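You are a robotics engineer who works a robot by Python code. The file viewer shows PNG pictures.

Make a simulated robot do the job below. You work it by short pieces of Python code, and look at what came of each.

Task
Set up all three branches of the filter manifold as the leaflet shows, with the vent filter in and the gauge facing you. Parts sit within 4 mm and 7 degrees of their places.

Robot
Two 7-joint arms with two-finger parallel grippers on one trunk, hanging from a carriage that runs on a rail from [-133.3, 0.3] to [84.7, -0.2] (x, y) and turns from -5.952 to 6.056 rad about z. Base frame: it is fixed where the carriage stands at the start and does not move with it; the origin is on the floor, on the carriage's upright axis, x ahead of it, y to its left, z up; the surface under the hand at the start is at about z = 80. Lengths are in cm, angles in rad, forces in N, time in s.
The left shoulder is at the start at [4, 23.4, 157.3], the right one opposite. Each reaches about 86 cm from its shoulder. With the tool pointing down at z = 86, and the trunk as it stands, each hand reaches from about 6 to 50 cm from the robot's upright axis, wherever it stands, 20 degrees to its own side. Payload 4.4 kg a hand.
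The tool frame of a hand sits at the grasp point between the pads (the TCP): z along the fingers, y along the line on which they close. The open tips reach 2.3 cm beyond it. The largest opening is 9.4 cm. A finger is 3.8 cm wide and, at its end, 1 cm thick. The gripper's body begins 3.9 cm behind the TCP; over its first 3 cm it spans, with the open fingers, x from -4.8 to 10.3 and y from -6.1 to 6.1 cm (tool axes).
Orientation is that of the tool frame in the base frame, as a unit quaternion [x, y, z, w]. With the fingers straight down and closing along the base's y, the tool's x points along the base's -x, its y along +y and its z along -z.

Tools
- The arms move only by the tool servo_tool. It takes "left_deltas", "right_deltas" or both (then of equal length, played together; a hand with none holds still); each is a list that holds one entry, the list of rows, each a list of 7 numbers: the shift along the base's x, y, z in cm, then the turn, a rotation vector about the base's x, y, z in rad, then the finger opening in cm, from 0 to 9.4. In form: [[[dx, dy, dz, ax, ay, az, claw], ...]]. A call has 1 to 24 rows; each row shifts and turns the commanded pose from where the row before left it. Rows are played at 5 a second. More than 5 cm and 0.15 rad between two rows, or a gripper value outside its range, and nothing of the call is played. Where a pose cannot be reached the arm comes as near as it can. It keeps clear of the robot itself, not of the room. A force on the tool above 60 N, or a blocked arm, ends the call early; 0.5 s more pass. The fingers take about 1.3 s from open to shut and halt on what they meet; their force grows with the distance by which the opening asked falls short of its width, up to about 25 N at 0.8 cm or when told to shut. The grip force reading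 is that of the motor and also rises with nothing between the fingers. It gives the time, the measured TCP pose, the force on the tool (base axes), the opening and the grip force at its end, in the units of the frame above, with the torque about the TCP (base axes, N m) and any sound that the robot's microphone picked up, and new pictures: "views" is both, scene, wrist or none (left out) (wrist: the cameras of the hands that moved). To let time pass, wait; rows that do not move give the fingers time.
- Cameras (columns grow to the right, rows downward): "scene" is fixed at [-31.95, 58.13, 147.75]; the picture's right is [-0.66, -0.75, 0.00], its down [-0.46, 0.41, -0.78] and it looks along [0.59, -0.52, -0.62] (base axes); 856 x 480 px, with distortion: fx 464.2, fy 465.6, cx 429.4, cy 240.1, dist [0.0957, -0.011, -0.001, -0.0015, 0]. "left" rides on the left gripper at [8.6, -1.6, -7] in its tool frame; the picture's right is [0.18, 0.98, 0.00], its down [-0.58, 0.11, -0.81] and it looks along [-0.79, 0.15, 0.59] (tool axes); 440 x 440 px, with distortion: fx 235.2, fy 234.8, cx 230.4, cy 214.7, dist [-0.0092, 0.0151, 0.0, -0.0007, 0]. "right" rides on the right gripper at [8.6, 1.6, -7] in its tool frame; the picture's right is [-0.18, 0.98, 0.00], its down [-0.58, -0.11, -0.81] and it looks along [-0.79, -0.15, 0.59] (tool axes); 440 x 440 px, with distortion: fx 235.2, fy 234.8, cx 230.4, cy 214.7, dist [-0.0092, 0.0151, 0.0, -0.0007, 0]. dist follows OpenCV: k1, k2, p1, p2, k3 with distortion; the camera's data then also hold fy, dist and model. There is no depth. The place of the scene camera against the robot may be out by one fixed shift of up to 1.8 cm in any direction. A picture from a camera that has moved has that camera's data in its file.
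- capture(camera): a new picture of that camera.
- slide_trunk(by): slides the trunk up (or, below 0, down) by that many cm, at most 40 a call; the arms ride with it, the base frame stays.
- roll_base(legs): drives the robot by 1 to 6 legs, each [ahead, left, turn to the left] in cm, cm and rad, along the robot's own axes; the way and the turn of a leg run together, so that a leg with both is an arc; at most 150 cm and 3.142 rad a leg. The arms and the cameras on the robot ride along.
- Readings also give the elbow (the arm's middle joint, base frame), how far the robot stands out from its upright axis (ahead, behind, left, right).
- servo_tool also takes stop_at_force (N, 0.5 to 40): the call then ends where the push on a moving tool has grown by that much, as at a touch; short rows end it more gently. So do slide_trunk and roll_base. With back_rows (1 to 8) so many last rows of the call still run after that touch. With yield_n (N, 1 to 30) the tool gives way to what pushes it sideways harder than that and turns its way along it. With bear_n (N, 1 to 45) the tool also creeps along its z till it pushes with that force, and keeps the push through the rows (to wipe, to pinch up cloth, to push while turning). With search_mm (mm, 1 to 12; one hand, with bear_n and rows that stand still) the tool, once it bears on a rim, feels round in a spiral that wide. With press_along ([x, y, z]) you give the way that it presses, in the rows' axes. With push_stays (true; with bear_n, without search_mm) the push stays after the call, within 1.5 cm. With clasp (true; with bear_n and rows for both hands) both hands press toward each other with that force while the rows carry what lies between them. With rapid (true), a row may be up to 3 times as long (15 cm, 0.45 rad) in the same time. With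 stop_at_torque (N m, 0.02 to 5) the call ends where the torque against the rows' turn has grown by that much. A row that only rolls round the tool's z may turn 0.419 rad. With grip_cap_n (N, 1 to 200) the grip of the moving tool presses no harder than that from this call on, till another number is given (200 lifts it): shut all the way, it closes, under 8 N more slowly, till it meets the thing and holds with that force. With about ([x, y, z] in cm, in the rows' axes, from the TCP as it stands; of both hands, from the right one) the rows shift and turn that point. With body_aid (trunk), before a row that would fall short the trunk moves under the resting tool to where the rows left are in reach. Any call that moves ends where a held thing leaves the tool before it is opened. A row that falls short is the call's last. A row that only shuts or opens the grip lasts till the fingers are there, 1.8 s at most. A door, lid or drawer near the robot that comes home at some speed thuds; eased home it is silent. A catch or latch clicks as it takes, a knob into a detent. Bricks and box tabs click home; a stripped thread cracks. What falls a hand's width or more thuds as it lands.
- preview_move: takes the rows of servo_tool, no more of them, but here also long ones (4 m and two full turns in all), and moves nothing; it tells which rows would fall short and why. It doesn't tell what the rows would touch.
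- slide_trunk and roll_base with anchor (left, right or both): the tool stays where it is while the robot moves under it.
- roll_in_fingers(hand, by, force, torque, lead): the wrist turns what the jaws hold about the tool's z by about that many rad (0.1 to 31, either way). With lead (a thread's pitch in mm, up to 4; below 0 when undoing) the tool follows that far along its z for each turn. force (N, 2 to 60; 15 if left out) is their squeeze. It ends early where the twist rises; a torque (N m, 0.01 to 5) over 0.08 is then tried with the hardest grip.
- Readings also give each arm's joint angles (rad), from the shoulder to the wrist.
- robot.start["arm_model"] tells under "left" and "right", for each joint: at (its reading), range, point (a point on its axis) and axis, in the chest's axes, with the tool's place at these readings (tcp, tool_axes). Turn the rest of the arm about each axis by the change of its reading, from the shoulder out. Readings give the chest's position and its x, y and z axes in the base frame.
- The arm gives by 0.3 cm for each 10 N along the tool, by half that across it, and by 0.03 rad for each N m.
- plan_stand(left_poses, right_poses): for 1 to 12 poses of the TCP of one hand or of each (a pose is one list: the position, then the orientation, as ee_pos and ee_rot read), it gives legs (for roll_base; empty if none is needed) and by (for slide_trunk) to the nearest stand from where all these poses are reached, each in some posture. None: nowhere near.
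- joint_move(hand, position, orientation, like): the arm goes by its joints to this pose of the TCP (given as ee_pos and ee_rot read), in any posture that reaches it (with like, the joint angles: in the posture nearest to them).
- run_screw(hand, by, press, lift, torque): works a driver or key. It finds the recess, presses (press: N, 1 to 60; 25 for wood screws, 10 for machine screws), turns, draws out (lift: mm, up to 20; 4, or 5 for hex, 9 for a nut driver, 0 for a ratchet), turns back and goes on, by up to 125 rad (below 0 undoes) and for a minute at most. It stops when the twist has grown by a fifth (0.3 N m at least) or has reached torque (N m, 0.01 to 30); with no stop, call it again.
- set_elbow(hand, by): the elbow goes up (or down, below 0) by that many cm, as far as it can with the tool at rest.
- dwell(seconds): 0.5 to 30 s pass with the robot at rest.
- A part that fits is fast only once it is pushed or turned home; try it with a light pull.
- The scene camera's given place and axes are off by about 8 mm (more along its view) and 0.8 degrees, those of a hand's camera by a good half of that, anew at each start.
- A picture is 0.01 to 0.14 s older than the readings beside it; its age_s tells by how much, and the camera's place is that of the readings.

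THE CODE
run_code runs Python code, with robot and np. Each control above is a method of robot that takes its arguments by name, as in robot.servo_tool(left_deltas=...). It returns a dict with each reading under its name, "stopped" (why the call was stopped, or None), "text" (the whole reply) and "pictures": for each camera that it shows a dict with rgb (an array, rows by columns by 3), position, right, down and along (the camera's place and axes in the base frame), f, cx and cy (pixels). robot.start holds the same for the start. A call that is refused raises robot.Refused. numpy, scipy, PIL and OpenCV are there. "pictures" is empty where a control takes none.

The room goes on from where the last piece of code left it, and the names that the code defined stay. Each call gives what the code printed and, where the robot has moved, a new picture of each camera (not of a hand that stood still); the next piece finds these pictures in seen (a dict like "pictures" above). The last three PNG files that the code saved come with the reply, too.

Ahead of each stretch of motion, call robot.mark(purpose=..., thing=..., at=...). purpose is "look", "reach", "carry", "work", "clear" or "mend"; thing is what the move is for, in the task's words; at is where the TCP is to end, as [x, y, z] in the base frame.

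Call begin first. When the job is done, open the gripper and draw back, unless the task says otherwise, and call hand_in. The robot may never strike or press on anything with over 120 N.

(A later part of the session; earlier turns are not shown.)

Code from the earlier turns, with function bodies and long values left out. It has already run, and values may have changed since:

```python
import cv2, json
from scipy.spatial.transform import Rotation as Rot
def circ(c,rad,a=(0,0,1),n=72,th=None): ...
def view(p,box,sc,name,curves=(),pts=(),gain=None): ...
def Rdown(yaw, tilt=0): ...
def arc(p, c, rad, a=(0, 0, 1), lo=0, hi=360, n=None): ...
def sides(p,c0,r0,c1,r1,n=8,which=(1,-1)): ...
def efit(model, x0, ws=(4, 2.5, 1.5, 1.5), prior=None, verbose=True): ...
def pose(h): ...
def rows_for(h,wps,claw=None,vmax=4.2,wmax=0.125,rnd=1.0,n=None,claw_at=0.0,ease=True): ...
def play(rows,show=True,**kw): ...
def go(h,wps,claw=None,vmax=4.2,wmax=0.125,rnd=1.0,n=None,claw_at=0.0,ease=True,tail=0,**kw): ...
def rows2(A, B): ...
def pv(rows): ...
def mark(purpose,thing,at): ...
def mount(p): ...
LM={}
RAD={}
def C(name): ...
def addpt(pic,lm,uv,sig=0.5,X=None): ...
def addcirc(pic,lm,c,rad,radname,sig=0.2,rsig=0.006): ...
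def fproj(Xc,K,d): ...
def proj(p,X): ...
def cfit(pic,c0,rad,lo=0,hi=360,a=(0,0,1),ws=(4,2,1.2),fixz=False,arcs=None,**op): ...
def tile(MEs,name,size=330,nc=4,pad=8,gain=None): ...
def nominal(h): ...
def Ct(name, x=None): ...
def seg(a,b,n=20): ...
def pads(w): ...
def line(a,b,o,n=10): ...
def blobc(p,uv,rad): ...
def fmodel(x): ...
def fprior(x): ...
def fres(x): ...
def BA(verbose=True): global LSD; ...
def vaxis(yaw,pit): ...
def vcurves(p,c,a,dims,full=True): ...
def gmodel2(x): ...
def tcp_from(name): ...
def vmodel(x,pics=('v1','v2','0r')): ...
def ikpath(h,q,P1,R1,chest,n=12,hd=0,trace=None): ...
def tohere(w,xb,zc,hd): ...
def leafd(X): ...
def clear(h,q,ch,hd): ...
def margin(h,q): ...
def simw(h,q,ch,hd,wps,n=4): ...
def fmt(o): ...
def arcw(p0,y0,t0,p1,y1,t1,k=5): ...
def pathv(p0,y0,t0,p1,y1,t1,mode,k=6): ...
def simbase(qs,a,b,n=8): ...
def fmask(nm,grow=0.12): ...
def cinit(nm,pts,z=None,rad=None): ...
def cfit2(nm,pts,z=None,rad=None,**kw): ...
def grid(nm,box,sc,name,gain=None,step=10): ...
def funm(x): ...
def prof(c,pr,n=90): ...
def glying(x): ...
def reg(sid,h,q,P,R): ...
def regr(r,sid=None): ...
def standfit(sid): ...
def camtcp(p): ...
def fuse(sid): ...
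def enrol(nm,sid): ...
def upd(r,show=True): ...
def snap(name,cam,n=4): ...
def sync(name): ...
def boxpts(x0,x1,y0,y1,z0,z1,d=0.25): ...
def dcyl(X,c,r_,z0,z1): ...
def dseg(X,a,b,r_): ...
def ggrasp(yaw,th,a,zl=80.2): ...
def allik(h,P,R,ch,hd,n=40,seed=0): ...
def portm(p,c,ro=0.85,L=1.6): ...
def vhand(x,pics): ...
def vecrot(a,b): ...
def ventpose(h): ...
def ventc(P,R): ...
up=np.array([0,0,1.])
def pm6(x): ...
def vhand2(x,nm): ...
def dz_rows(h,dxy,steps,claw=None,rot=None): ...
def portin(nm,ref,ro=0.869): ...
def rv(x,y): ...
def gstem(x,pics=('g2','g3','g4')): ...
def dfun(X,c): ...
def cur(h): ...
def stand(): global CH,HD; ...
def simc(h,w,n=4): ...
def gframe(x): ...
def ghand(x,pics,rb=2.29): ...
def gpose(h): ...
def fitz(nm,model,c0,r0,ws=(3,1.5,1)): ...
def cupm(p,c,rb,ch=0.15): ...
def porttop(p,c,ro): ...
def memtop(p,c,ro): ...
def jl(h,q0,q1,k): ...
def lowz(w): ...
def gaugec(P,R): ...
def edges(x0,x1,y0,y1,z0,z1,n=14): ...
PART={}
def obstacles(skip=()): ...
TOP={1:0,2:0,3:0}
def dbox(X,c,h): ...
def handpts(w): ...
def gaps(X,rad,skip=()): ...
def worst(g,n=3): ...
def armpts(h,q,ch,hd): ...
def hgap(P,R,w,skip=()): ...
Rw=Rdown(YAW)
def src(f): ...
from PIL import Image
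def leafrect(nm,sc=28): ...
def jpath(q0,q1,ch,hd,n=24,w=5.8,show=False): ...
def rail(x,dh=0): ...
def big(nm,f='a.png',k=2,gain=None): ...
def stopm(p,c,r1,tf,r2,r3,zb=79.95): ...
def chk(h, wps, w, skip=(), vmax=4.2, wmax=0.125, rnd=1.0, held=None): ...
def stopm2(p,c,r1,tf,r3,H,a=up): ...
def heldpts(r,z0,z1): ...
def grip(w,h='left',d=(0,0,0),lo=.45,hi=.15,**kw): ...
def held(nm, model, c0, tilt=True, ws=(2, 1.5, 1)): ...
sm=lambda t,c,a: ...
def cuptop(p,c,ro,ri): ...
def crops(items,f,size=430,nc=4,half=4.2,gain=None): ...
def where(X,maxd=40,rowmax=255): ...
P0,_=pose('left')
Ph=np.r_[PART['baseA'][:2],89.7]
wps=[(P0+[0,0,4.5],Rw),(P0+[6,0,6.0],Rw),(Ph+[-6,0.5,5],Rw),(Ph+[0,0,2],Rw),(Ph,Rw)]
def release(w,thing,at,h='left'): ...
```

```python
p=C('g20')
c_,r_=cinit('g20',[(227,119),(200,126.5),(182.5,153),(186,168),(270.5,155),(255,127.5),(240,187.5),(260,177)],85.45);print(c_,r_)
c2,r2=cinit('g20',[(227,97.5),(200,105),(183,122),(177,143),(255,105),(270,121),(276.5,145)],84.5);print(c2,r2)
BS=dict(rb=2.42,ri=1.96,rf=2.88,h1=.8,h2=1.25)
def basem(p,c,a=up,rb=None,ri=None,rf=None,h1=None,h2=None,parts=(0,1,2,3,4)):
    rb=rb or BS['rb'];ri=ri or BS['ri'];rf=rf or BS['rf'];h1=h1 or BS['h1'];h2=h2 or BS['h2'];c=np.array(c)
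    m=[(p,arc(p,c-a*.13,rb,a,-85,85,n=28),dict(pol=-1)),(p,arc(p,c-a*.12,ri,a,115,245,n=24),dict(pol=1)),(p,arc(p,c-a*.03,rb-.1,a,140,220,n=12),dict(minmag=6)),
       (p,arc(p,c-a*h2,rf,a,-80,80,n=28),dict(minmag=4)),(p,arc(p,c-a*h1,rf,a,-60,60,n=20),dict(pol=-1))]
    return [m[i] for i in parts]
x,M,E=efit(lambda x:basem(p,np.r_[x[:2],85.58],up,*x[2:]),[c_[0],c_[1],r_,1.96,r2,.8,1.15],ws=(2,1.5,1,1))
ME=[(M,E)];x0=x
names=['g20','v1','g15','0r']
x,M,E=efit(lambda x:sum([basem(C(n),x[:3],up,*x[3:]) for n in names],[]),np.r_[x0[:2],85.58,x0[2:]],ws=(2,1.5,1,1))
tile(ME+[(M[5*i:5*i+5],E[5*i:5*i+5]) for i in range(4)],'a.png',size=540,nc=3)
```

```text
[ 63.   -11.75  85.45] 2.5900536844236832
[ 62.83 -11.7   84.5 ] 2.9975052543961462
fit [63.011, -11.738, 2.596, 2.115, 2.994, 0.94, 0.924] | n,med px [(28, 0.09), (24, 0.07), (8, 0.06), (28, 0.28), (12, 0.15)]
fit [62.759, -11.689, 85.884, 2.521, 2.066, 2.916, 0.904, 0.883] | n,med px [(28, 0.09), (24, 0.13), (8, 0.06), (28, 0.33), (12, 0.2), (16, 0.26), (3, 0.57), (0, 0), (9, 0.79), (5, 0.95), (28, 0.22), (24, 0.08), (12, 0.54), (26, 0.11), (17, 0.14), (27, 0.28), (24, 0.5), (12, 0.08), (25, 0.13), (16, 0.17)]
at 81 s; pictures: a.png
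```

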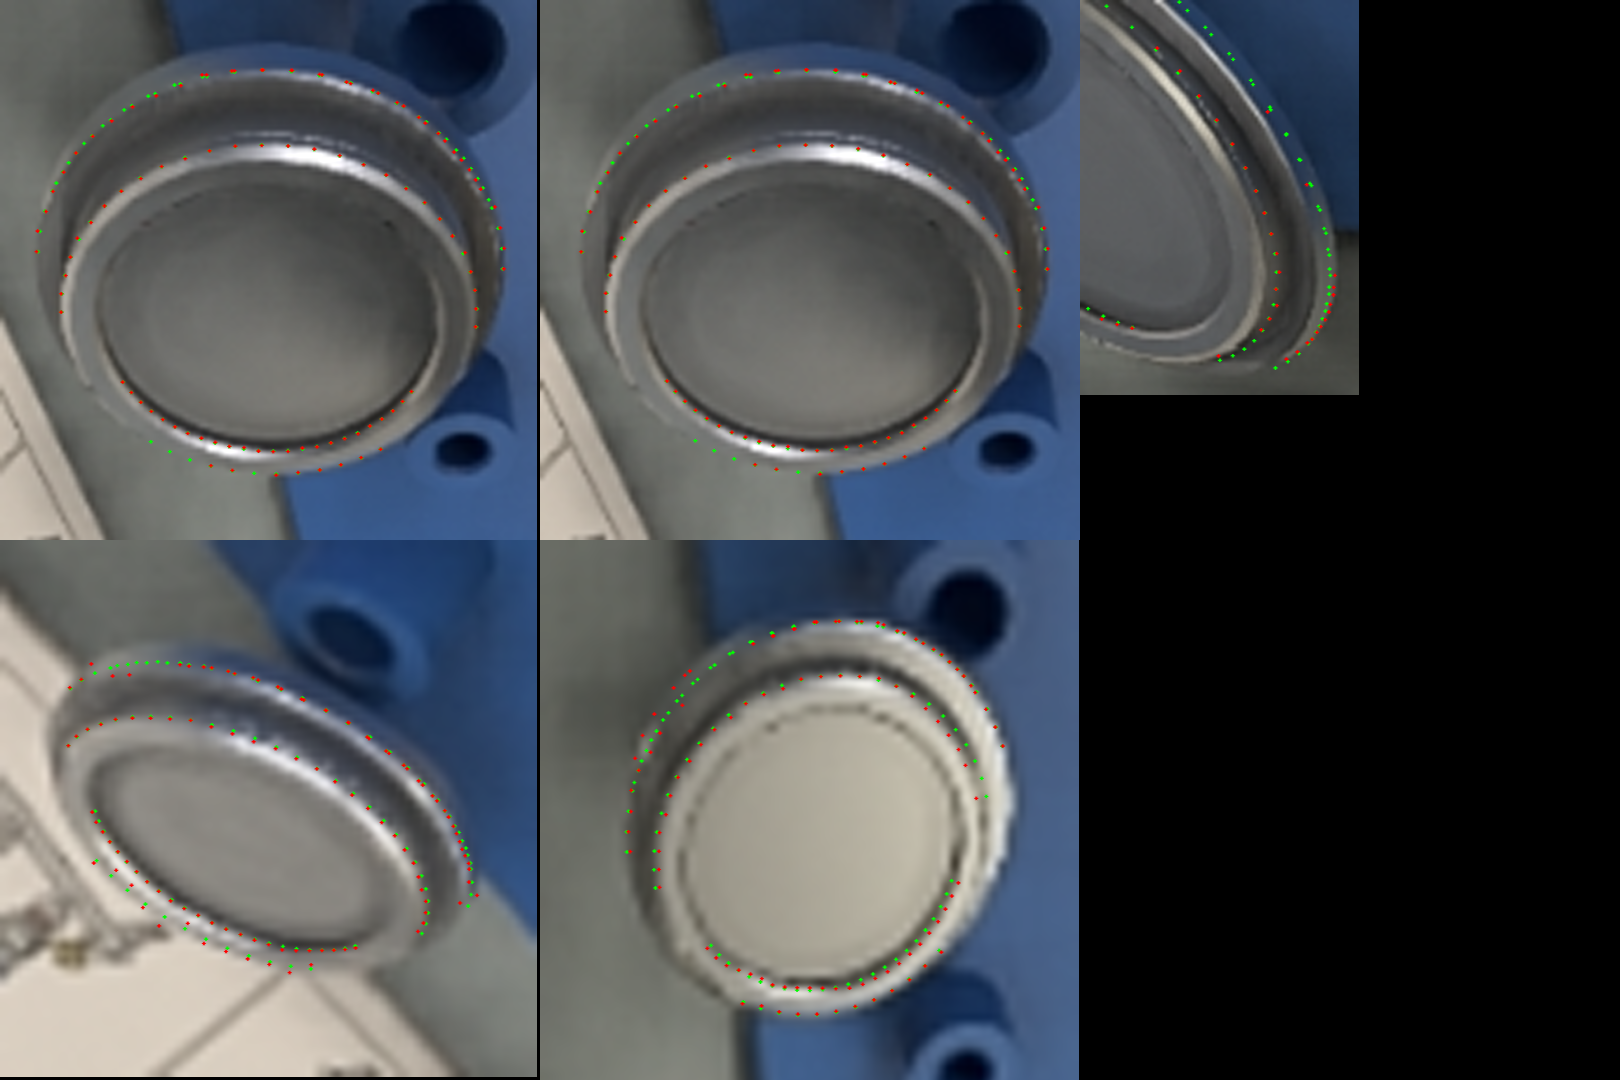

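```python
def bm(n,x,parts): return basem(C(n),x[:3],up,x[3],x[4],x[5],x[6],x[7],parts)
PT={'g20':(0,1,2,3,4),'v1':(0,1,4),'g15':(0,1,3,4),'0r':(0,1,4),'s13':()}
names=['g20','v1','g15','0r']
x,M,E=efit(lambda x:sum([bm(n,x,PT[n]) for n in names],[]),[62.6,-11.66,86.08,2.48,2.03,2.87,.89,1.4],ws=(1.5,1.2,1,1))
k=np.cumsum([0]+[len(PT[n]) for n in names]);tile([(M[a:b],E[a:b]) for a,b in zip(k[:-1],k[1:])],'a.png',size=480,nc=4)
xb=x
# check the camera's place on the posts and the frit
for lm,rad in(('post2',1.0),('post1',1.1)):
    print(lm,LM[lm],proj(C('g20'),LM[lm]))
c,rad,M,E=cfit('g20',LM['fritB'],RAD['frit'],lo=90,hi=270,fixz=True,ws=(3,1.5,1));print(LM['fritB'])
c2,rad2,M2,E2=cfit('g20',[60.7,-9.3,83.79],.55,fixz=True,ws=(3,1.5,1),pol=1)
c3,rad3,M3,E3=cfit('g20',LM['post1'],.55,fixz=True,ws=(2,1.5,1),pol=1)
tile([(M,E),(M2,E2),(M3,E3)],'b.png',size=400)
```

```text
fit [62.67, -11.666, 85.985, 2.494, 2.047, 2.856, 0.948, 1.493] | n,med px [(28, 0.08), (24, 0.08), (8, 0.06), (28, 0.3), (13, 0.19), (20, 0.15), (3, 0.04), (8, 0.31), (28, 0.22), (24, 0.24), (24, 0.23), (17, 0.27), (27, 0.24), (24, 0.67), (13, 0.11)]
post2 [68.67 -9.29 82.57] [267.6  185.22]
post1 [76.66 -9.3  83.79] [271.11 244.06]
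g20 [64.58 -1.77 82.48] r 1.916 n 30 med 0.13
[64.53 -1.84 82.48]
g20 [60.59 -9.23 83.79] r 0.595 n 59 med 0.26
g20 [76.48 -9.28 83.79] r 0.562 n 60 med 0.17
at 81 s; pictures: a.png, b.png
```

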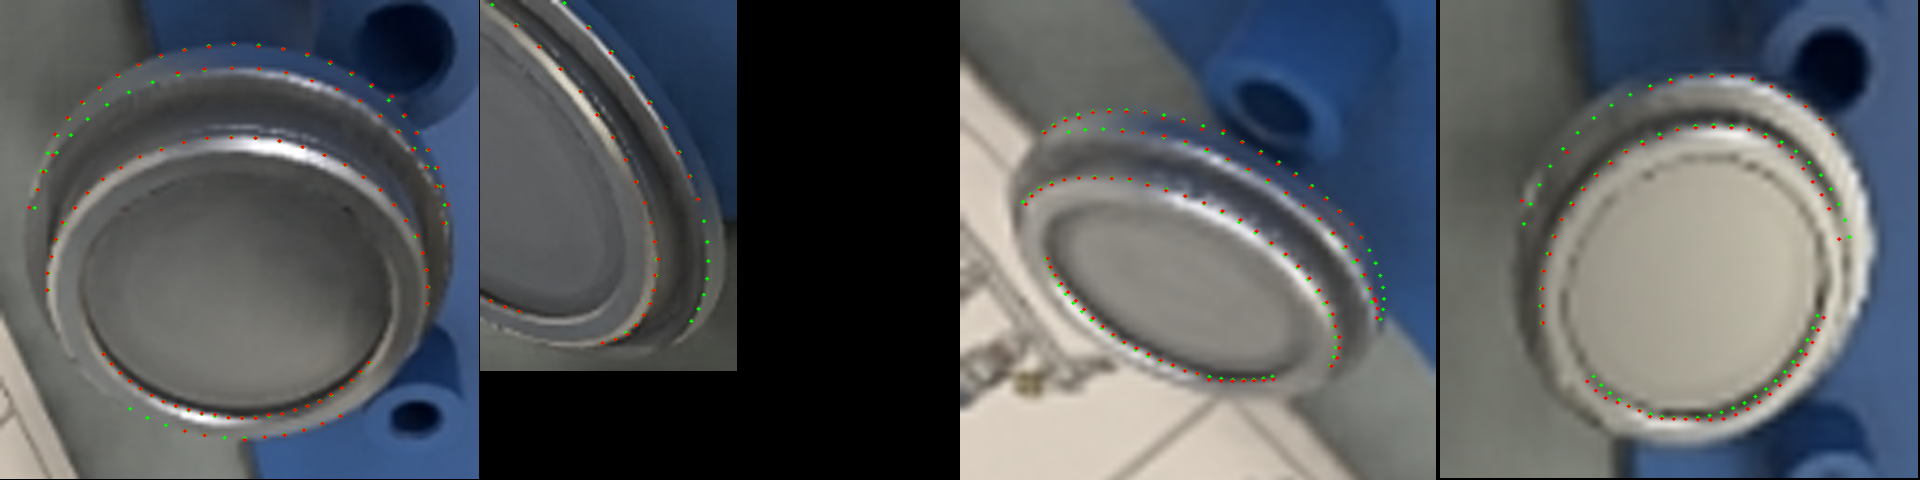

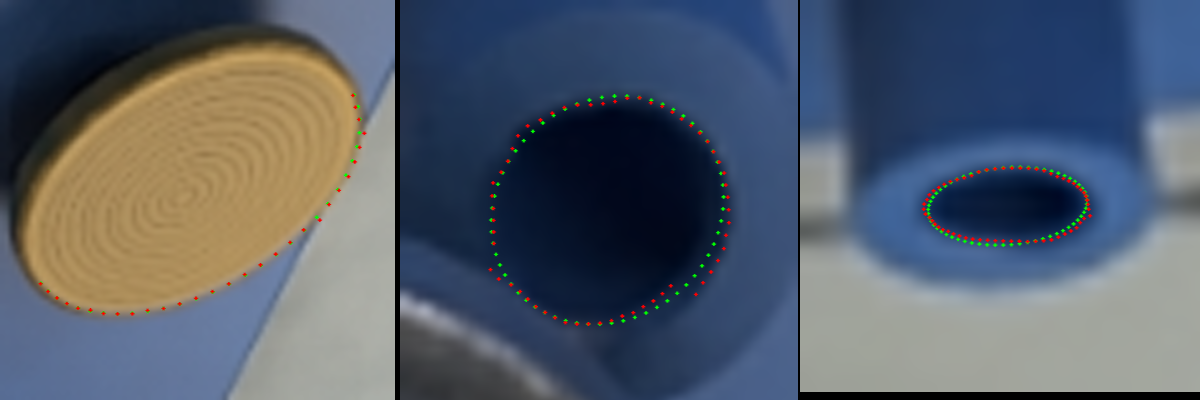

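```python
BS.update(rb=2.494,ri=2.047,rf=2.87,h1=.935,h2=1.48)
PART['baseA']=xb[:3].copy();sync('g20');Pg=np.r_[xb[:2],86.3];P0,_=pose('left')
wps=[(np.r_[Pg[:2],P0[2]-1.2],Rw),(Pg,Rw)]
G,GA,em=chk('left',wps,8.6,skip=('baseA',),vmax=1.0)
mark('reach','steel base for branch 1',Pg);r=go('left',wps,vmax=1.0,stop_at_force=4)
snap('g21','left');big('g21');print(cur('left'))
```

```text
hand: leaflet 1.8 post2 1.8 post1 2.4 fritB 3.0 | arm: leaflet 10.3 post2 13.1 | q [ 0.08  0.36 -0.3   1.12  0.41 -1.13  0.72] marg 0.76 err 0.01 rows 4
t 82.8 stopped=None
 left pos [62.7, -11.47, 86.23] F [0.5, 0.6, 0.6] T [0.01, -0.02, -0.03] w 8.56 gf 0.1 q [0.07, 0.36, -0.3, 1.13, 0.4, -1.13, 0.72] el [48.0, 12.0, 119.0]
 left joints allow a turn about the tool's z of: [4.363, -2.967] chest [13.19, 0.1, 154.02]
(array([ 62.73, -11.45,  86.27]), array([[-0.94,  0.34,  0.  ],
       [ 0.34,  0.94,  0.  ],
       [-0.  ,  0.01, -1.  ]]))
at 83 s; pictures: scene, left, a.png
```

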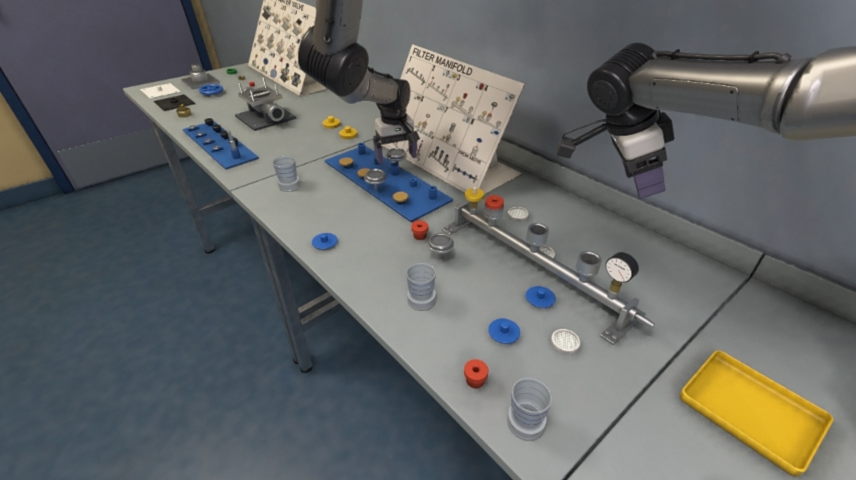

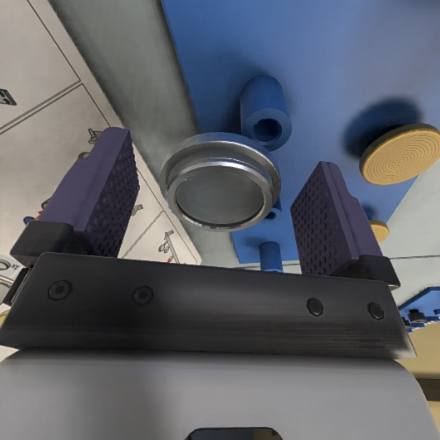

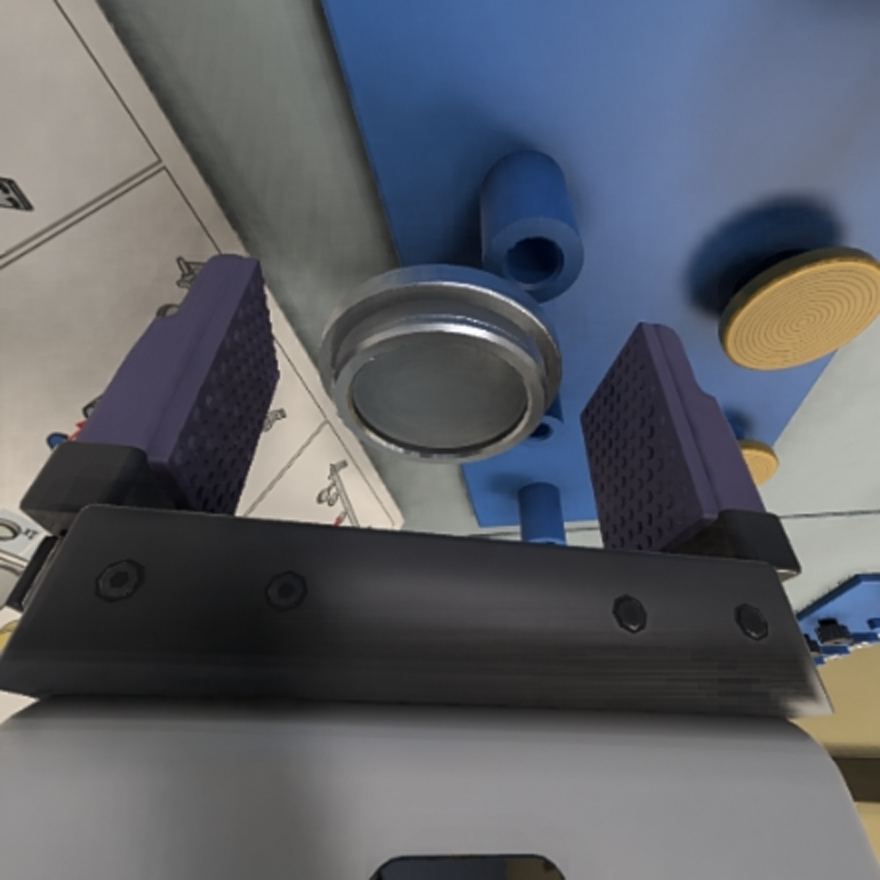

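```python
p=C('g21');P,R=tcp_from('g21');print(P,np.degrees(Rot.from_matrix(Rw@R.T).as_rotvec()))
x,M,E=efit(lambda x:basem(p,x[:3]),xb[:3],ws=(3,2,1.2,1))
print('tool',R.T@(x-P))
x2,M2,E2=efit(lambda x:basem(p,x[:3],up,BS['rb'],*x[3:])+basem(C('g20'),x[:3],up,BS['rb'],*x[3:])[:0],np.r_[x,BS['ri'],BS['rf'],BS['h1'],BS['h2']],ws=(1.5,1.2,1))
print('tool',R.T@(x2[:3]-P))
tile([(M,E),(M2,E2)],'a.png',size=700)
```

```text
[ 62.74 -11.45  86.28] [-0.25  0.19 -0.1 ]
fit [62.745, -11.572, 85.958] | n,med px [(19, 0.18), (24, 0.12), (9, 0.17), (23, 0.23), (13, 0.28)]
tool [-0.04 -0.12  0.32]
fit [62.722, -11.564, 85.98, 2.035, 2.845, 0.939, 1.514] | n,med px [(20, 0.14), (24, 0.08), (9, 0.1), (23, 0.25), (13, 0.13)]
tool [-0.02 -0.12  0.3 ]
at 83 s; pictures: a.png
```

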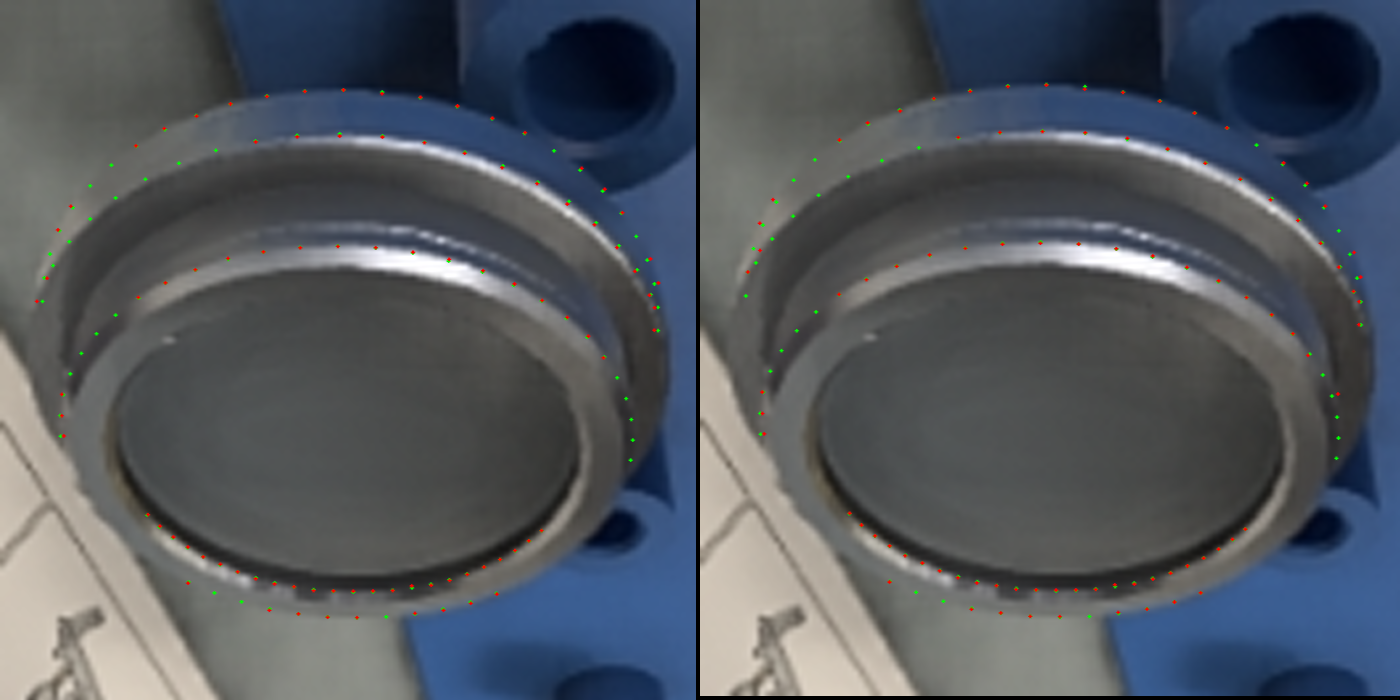

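```python
BS.update(ri=2.04,rf=2.86,h1=.94,h2=1.5)
def grip(w,h='left',d=None,lo=.45,hi=.15,mid=None,**kw):
    rows=[[0,0,0,0,0,0,0.0]]
    if d is not None: rows=[[float(d[0]),float(d[1]),float(d[2]),0,0,0,float(mid or (w+1.2))]]+rows
    r=play({h:rows},**kw);ok=w-lo<r[h+'_width']<w+hi;print('grip ok',ok);return ok
def bheld(z0): return np.vstack([heldpts(2.9,z0+.9,z0+1.5),heldpts(.55,z0+1.5,z0+5.35)])
sync('g21');P0,_=pose('left');d=R@[0,-.12,0];Ph=np.array([22.60,-7.60,97.9])
wps=[(P0+d+[0,0,6.5],Rw),([42,-8.5,100.3],Rw),(Ph+[2.5,0,2.6],Rw),(Ph+[0,0,1.2],Rw),(Ph,Rw)]
G,GA,em=chk('left',wps,5.75,skip=('baseA',),held=bheld(.3))
if pv({'left':rows_for('left',wps)}) and min(G.values())>.4:
    mark('reach','steel base for branch 1',P0+d)
    if grip(5.75,d=d):
        snap('g22','left');PART.pop('baseA')
        cB,aB,M1,E1=held('g22',lambda t,c,a:basem(t,c,a),[-.02,0,.31]);tile([(M1,E1)],'b.png',size=500)
        if abs(aB[0])<.03:
            mark('carry','steel base for branch 1',Ph);cur('left');r=go('left',wps)
            snap('g23','left');big('g23');print(cur('left'))
```

```text
hand: branch1 0.7 post2 0.7 cup1 1.8 post1 2.4 | arm: leaflet 10.5 post2 13.1 | q [-0.51  0.1  -0.72  1.92 -0.26 -1.48  1.33] marg 0.43 err 0.00 rows 12
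preview: every row is in reach
t 84.4 stopped=None
 left pos [62.74, -11.68, 86.31] F [0.8, 0.1, -0.1] T [-0.01, -0.01, -0.02] w 5.69 gf 24.7 q [0.08, 0.36, -0.3, 1.12, 0.4, -1.13, 0.72] el [48.0, 12.0, 119.0]
 left joints allow a turn about the tool's z of: [4.363, -2.967] chest [13.2, 0.1, 154.02]
grip ok True
fit [0.065, 0.012, 0.325, -0.0, 0.005] | n,med px [(16, 0.13), (20, 0.05), (9, 0.11), (20, 0.19), (14, 0.25)]
t 87.6 stopped=None
 left pos [22.61, -7.61, 97.93] F [0.0, 0.2, -1.6] T [-0.02, -0.02, -0.03] w 5.69 gf 24.7 q [-0.5, 0.11, -0.74, 1.92, -0.26, -1.48, 1.35] el [27.0, 24.0, 120.0]
 left joints allow a turn about the tool's z of: [6.109, -0.873] chest [13.1, 0.08, 154.01]
(array([22.53, -7.6 , 97.95]), array([[-0.94,  0.34, -0.  ],
       [ 0.34,  0.94, -0.  ],
       [ 0.  , -0.  , -1.  ]]))
at 88 s; pictures: scene, left, b.png, a.png
```

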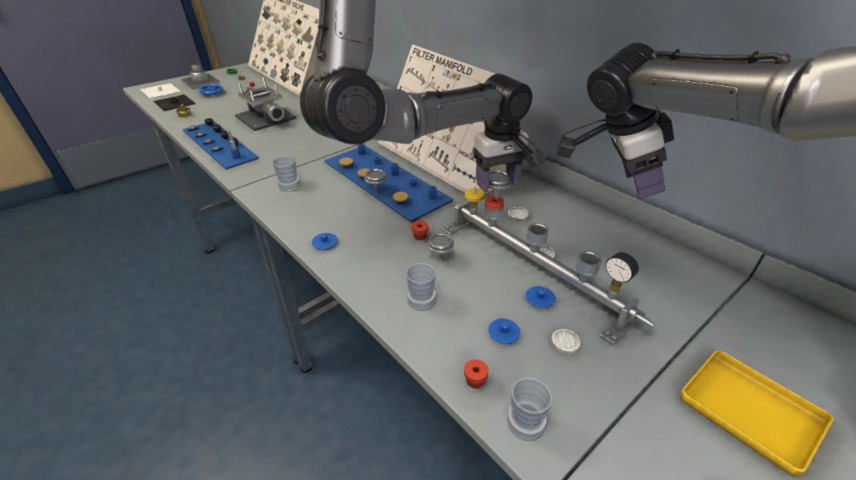

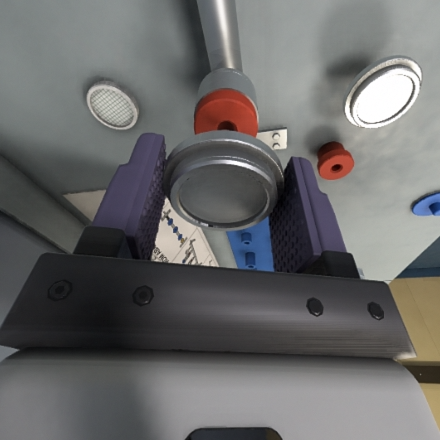

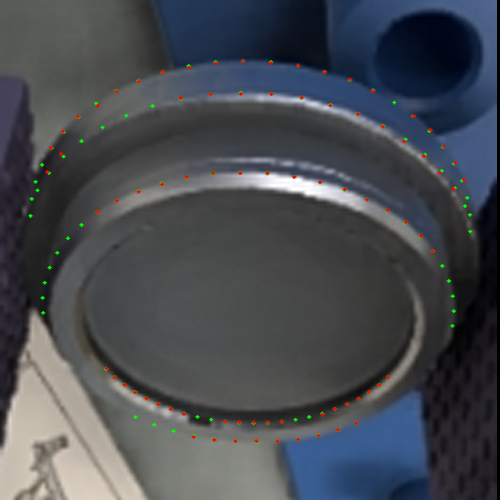

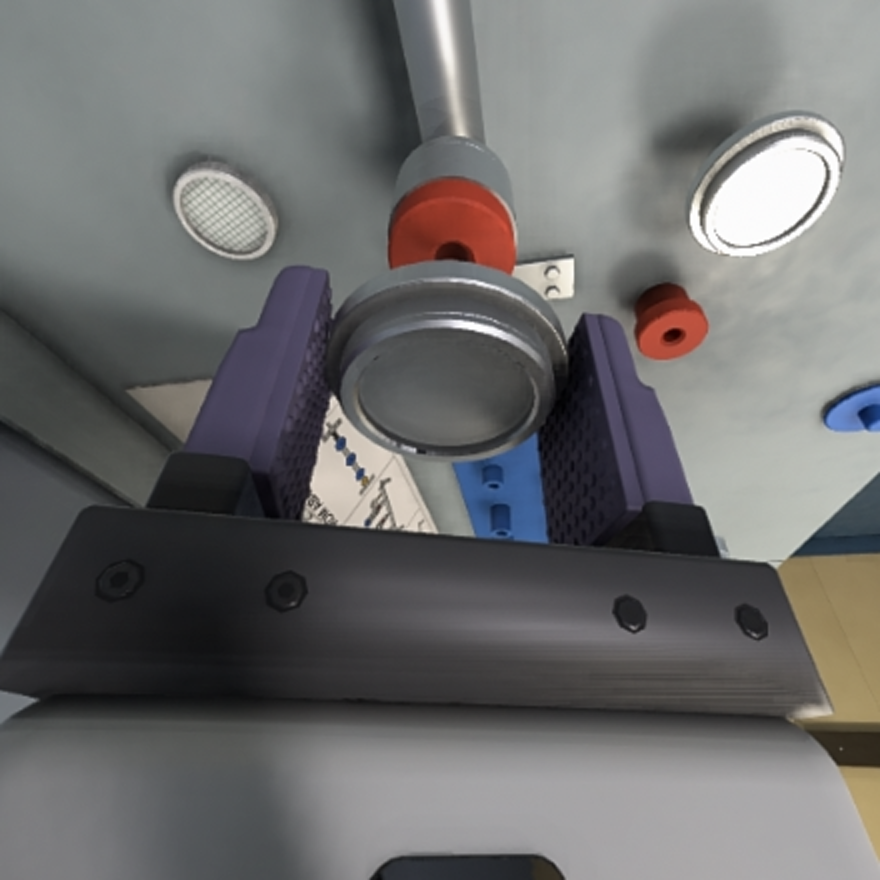

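```python
p=C('g23');P,R=tcp_from('g23');print(P)
cB,aB,M1,E1=held('g23',lambda t,c,a:basem(t,c,a),[.05,0,.32])
def stopseat(p,c,r1=2.0):
    G_=[0,.6,.4]
    return [(p,arc(p,c-up*1.04,r1,up,-85,85,n=30),dict(ch=G_,pol=1)),(p,sides(p,c-up*.2,r1,c-up*.9,r1,5),dict(ch=G_,pol=1)),(p,arc(p,c-up*.03,r1,up,-50,50,n=14),dict(ch=[1,0,0],pol=-1,minmag=1.5))]
x,M,E=efit(lambda x:stopseat(p,x[:3]),[22.68,-7.61,91.54],ws=(2,1.5,1),prior=lambda x:[(x[2]-91.54)/.05])
tip=P+R@(cB-aB*5.25);print('tip',tip,'d',x[:2]-tip[:2],'tilt',np.degrees(R@aB)[:2])
x2,M2,E2=efit(lambda x:stopseat(p,x[:3]),x,ws=(1.5,1));print('free z: d',x2[:2]-tip[:2])
tile([(M1,E1),(M,E)],'a.png',size=600,pad=14)
snap('s14','scene');q=C('s14');uv=proj(q,tip);view(q,(uv[0]-30,uv[1]-35,uv[0]+30,uv[1]+25),12,'b.png',[np.array([tip,x]),circ(tip,.5,n=12)])
```

```text
[22.55 -7.58 97.96]
fit [0.075, 0.012, 0.318, -0.001, 0.003] | n,med px [(15, 0.14), (12, 0.07), (10, 0.08), (19, 0.11), (14, 0.19)]
fit [22.614, -7.605, 91.708] | n,med px [(26, 0.34), (10, 0.24), (14, 0.27)]
tip [22.47 -7.56 92.39] d [ 0.15 -0.04] tilt [0.16 0.27]
fit [22.587, -7.603, 91.763] | n,med px [(26, 0.27), (10, 0.24), (14, 0.3)]
free z: d [ 0.12 -0.04]
at 88 s; pictures: a.png, b.png
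```

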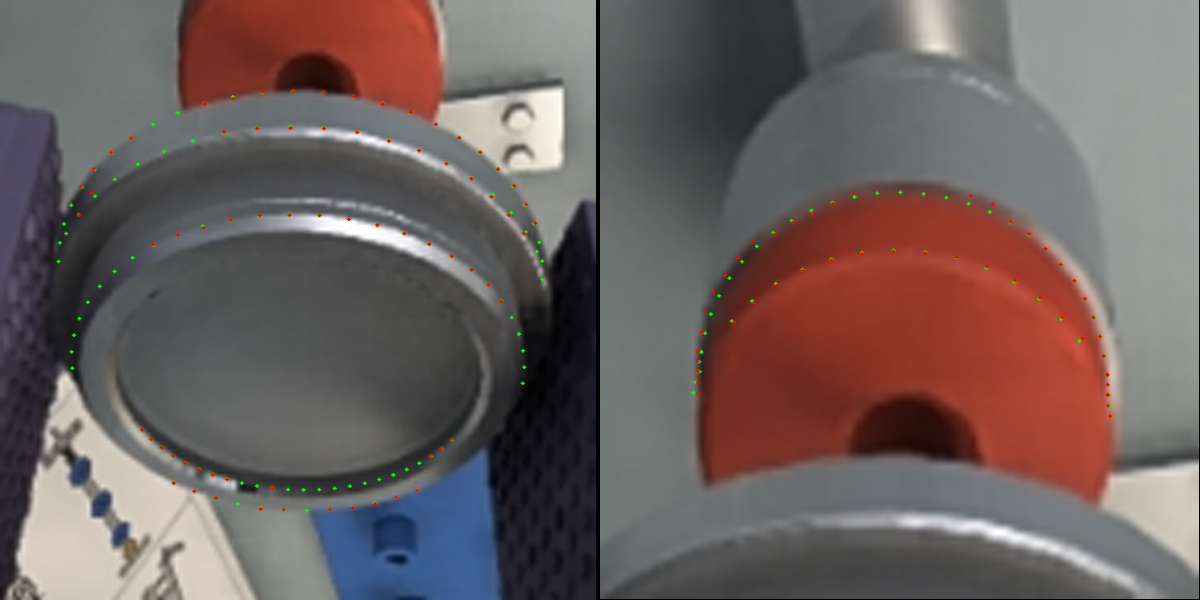

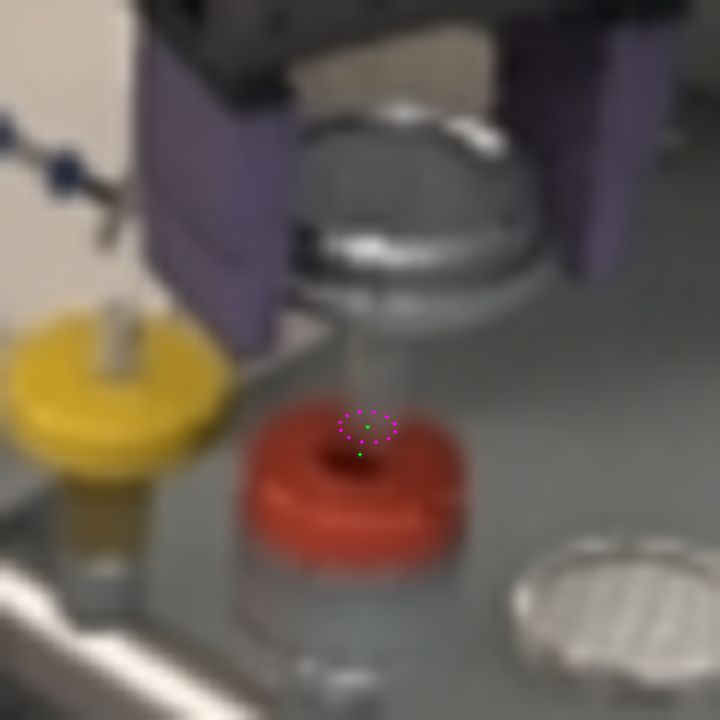

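```python
mark('carry','steel base for branch 1',[22.7,-7.62,93.8])
r=play(dz_rows('left',(0.15,-0.04),[.15,.25,.25,.25,.35,.45,.45,.45,.45,.4,.3,.25,.2,.2,.2]),stop_at_force=8)
print(cur('left')[0]);snap('g24','left');big('g24')
```

```text
t 90.6 stopped=stopped in row 13 (left hand): the force on the tool changed by as much as was asked; the commanded pose now lies on the row's line, as far along as the tool got
 left pos [22.61, -7.64, 94.23] F [-0.8, 0.7, -0.4] T [0.02, -0.02, -0.02] w 5.69 gf 24.6 q [-0.48, 0.1, -0.72, 1.8, -0.24, -1.38, 1.35] el [28.0, 23.0, 120.0]
 left joints allow a turn about the tool's z of: [6.109, -0.873]
 stopped in row 13 (left hand): the force on the tool changed by as much as was asked; the commanded pose now lies on the row's line, as far along as the tool got chest [13.1, 0.07, 154.01]
[22.65 -7.64 94.35]
at 91 s; pictures: scene, left, a.png
```

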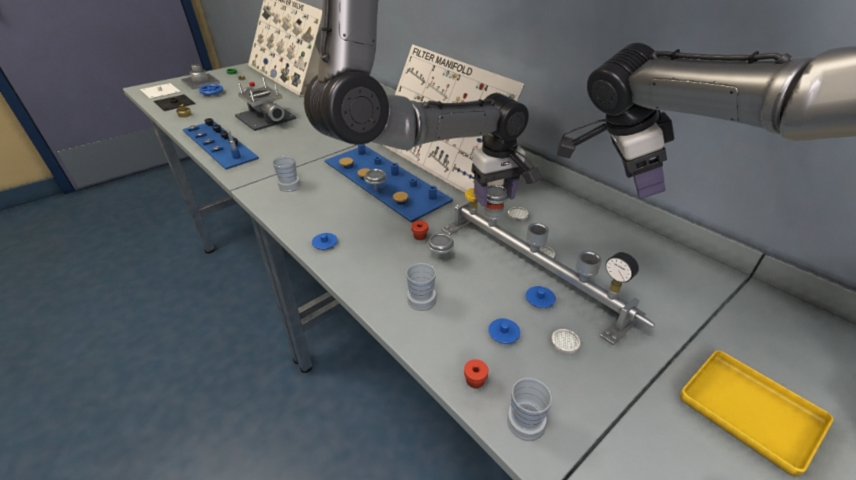

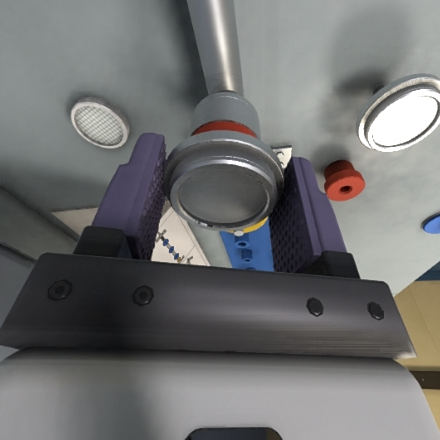

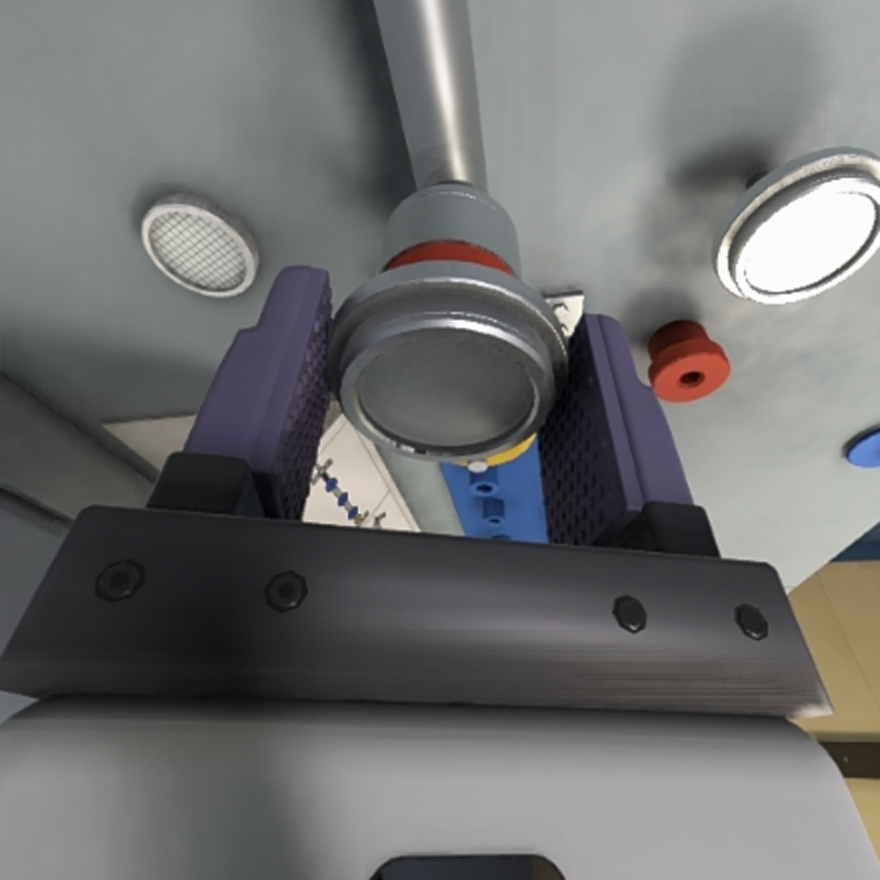

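```python
mark('work','steel base for branch 1',[22.65,-7.63,94.2])
r=play({'left':[[0,0,0,0,0,0,0.0]]*4},bear_n=16,press_along=[0,0,-1])
print(r['text'][-400:]);print(cur('left')[0]);snap('g25','left');snap('s15','scene')
cB2,aB2,M1,E1=held('g25',lambda t,c,a:basem(t,c,a),[.05,0,.32])
q=C('s15');uv=proj(q,[22.65,-7.6,92]);view(q,(uv[0]-30,uv[1]-30,uv[0]+30,uv[1]+30),12,'b.png')
```

```text
t 91.5 stopped=None
 left pos [22.6, -7.65, 94.23] F [-0.1, 2.6, 14.6] T [0.18, 0.01, -0.01] w 5.69 gf 25.0 q [-0.48, 0.1, -0.71, 1.8, -0.24, -1.38, 1.35] el [28.0, 23.0, 120.0]
 left_mean force: [0.31, 1.95, 12.32]
 right_mean force: [0.04, 0.1, 0.0]
 left joints allow a turn about the tool's z of: [6.109, -0.873] chest [13.11, 0.09, 154.02]
[-1.002, 0.4, -0.667, 2.365, -0.74, -1.606, 2.154]
right_elbow: [-30.76, -0.5, 133.07]
left joints allow a turn about the tool's z of: [6.109, -0.873]
trunk travel left (down, up): [-67.8, 9.2]
robot x, y, heading: [13.39, -0.01, -0.965]
stands out: [26.8, 32.6, 32.2, 44.0]
chest position: [13.11, 0.09, 154.02]
chest axes: [[0.5684, -0.8228, 0.0], [0.8228, 0.5684, 0.0003], [-0.0002, -0.0002, 1.0]]
[22.67 -7.63 94.28]
fit [0.077, 0.009, 0.317, -0.001, 0.004] | n,med px [(15, 0.12), (16, 0.09), (10, 0.2), (20, 0.14), (14, 0.23)]
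at 92 s; pictures: scene, b.png
```

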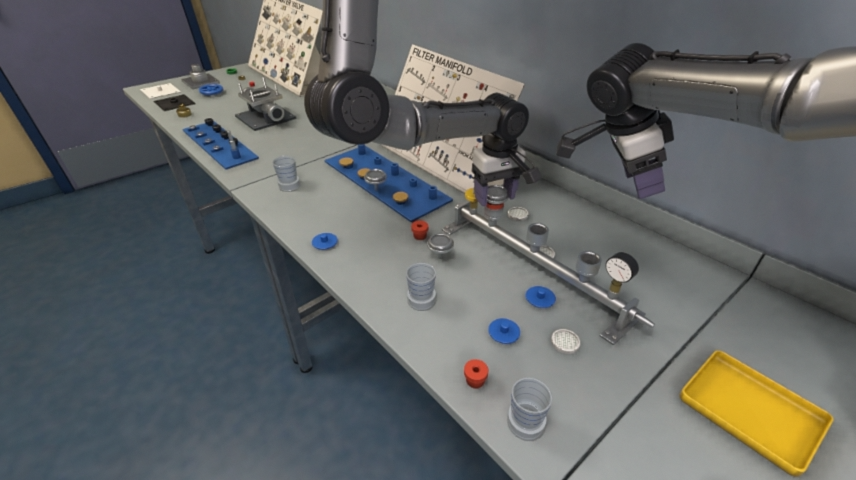

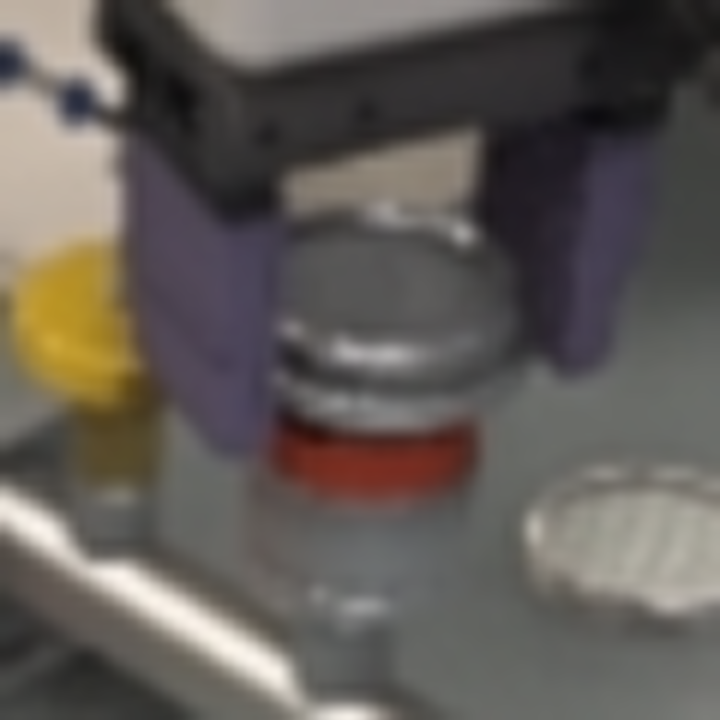

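```python
def leafcrop(nm,u0,v0,w,h,sc=200):
    # u0,v0: top-left in the 28 px/cm rectified picture
    p=C(nm);a=np.array([79.4,-17.25,80.54]);ux=np.array([-1,0,0.]);uy=np.array([0,-15.3,25.5]);uy/=np.linalg.norm(uy)
    u,v=np.meshgrid(-1+u0/28+np.arange(0,w/28,1/sc),31-v0/28-np.arange(0,h/28,1/sc))
    X=a+u[...,None]*ux+v[...,None]*uy;uv=proj(p,X.reshape(-1,3)).reshape(X.shape[0],X.shape[1],2).astype(np.float32)
    return cv2.remap(np.clip(p.get('f32',p['rgb']),0,255).astype(np.uint8),uv[...,0],uv[...,1],cv2.INTER_CUBIC)
A=leafcrop('v1',395,455,130,150);B=leafcrop('v5',680,455,130,150)
im=np.hstack([A,B]);im=np.clip(im*1.35,0,255).astype(np.uint8)
for y in range(0,im.shape[0],50): cv2.putText(im,str(y),(0,y+4),0,.45,(255,0,0),1);cv2.line(im,(35,y),(50,y),(255,0,0),1)
Image.fromarray(im).save('a.png')
print(where([58,-25,93],60,380))
```

```text
[('0r', 31, 57), ('v5', 18, 50)]
at 92 s; pictures: a.png
```

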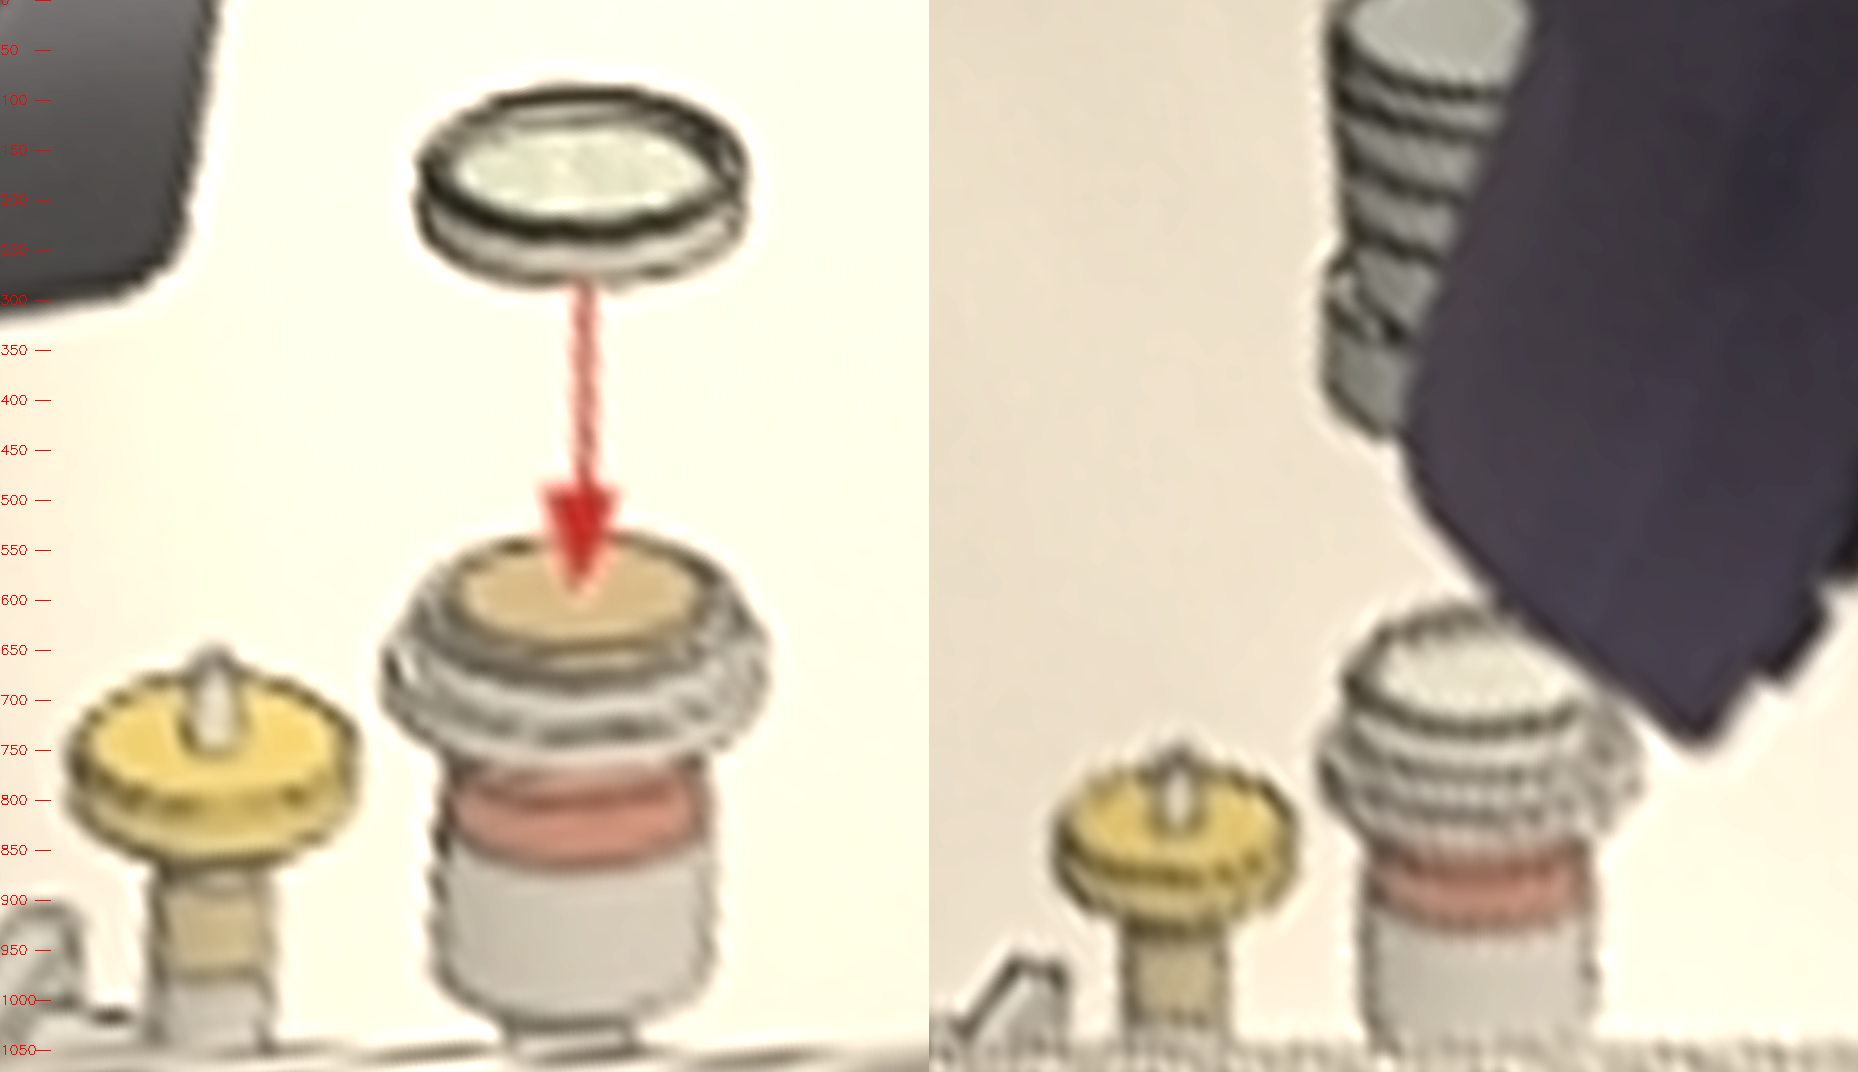

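```python
mark('work','steel base for branch 1',[22.65,-7.63,94.2])
r=play({'left':[[0,0,0,0,0,0,0.0]]*5},bear_n=26,press_along=[0,0,-1]);print(cur('left')[0])
r=robot.dwell(seconds=.5) if False else None
snap('g26','left');print(tcp_from('g26')[0],tcp_from('g25')[0],tcp_from('g24')[0])
cB2,aB2,M1,E1=held('g26',lambda t,c,a:basem(t,c,a),[.05,0,.32])
for nm in('g24','g25','g26'):
    t=Ct(nm);P,R=tcp_from(nm);x,M,E=efit(lambda x:[(t,arc(t,np.r_[0.07,0,x[0]],2.0,-up,-30,30,n=14),dict(ch=[0,.6,.4],pol=1))],[3.8],ws=(3,1.5,1))
```

```text
t 92.8 stopped=None
 left pos [22.83, -7.62, 94.13] F [-0.1, 3.7, 21.9] T [0.1, 0.01, -0.09] w 5.72 gf 24.6 q [-0.47, 0.1, -0.71, 1.8, -0.24, -1.37, 1.35] el [28.0, 23.0, 120.0]
 left_mean force: [0.87, 3.4, 21.09]
 right_mean force: [-0.27, 0.09, 0.02]
 left joints allow a turn about the tool's z of: [5.934, -0.873] chest [13.12, 0.1, 154.02]
[22.74 -7.7  94.15]
[22.73 -7.7  94.19] [22.72 -7.61 94.3 ] [22.7  -7.62 94.39]
fit [-0.044, 0.017, 0.352, -0.026, 0.002] | n,med px [(16, 0.14), (0, 0), (7, 0.2), (20, 0.26), (13, 0.2)]
fit [3.968] | n,med px [(14, 0.14)]
fit [3.964] | n,med px [(14, 0.12)]
fit [3.786] | n,med px [(14, 0.09)]
at 93 s; pictures: scene
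```

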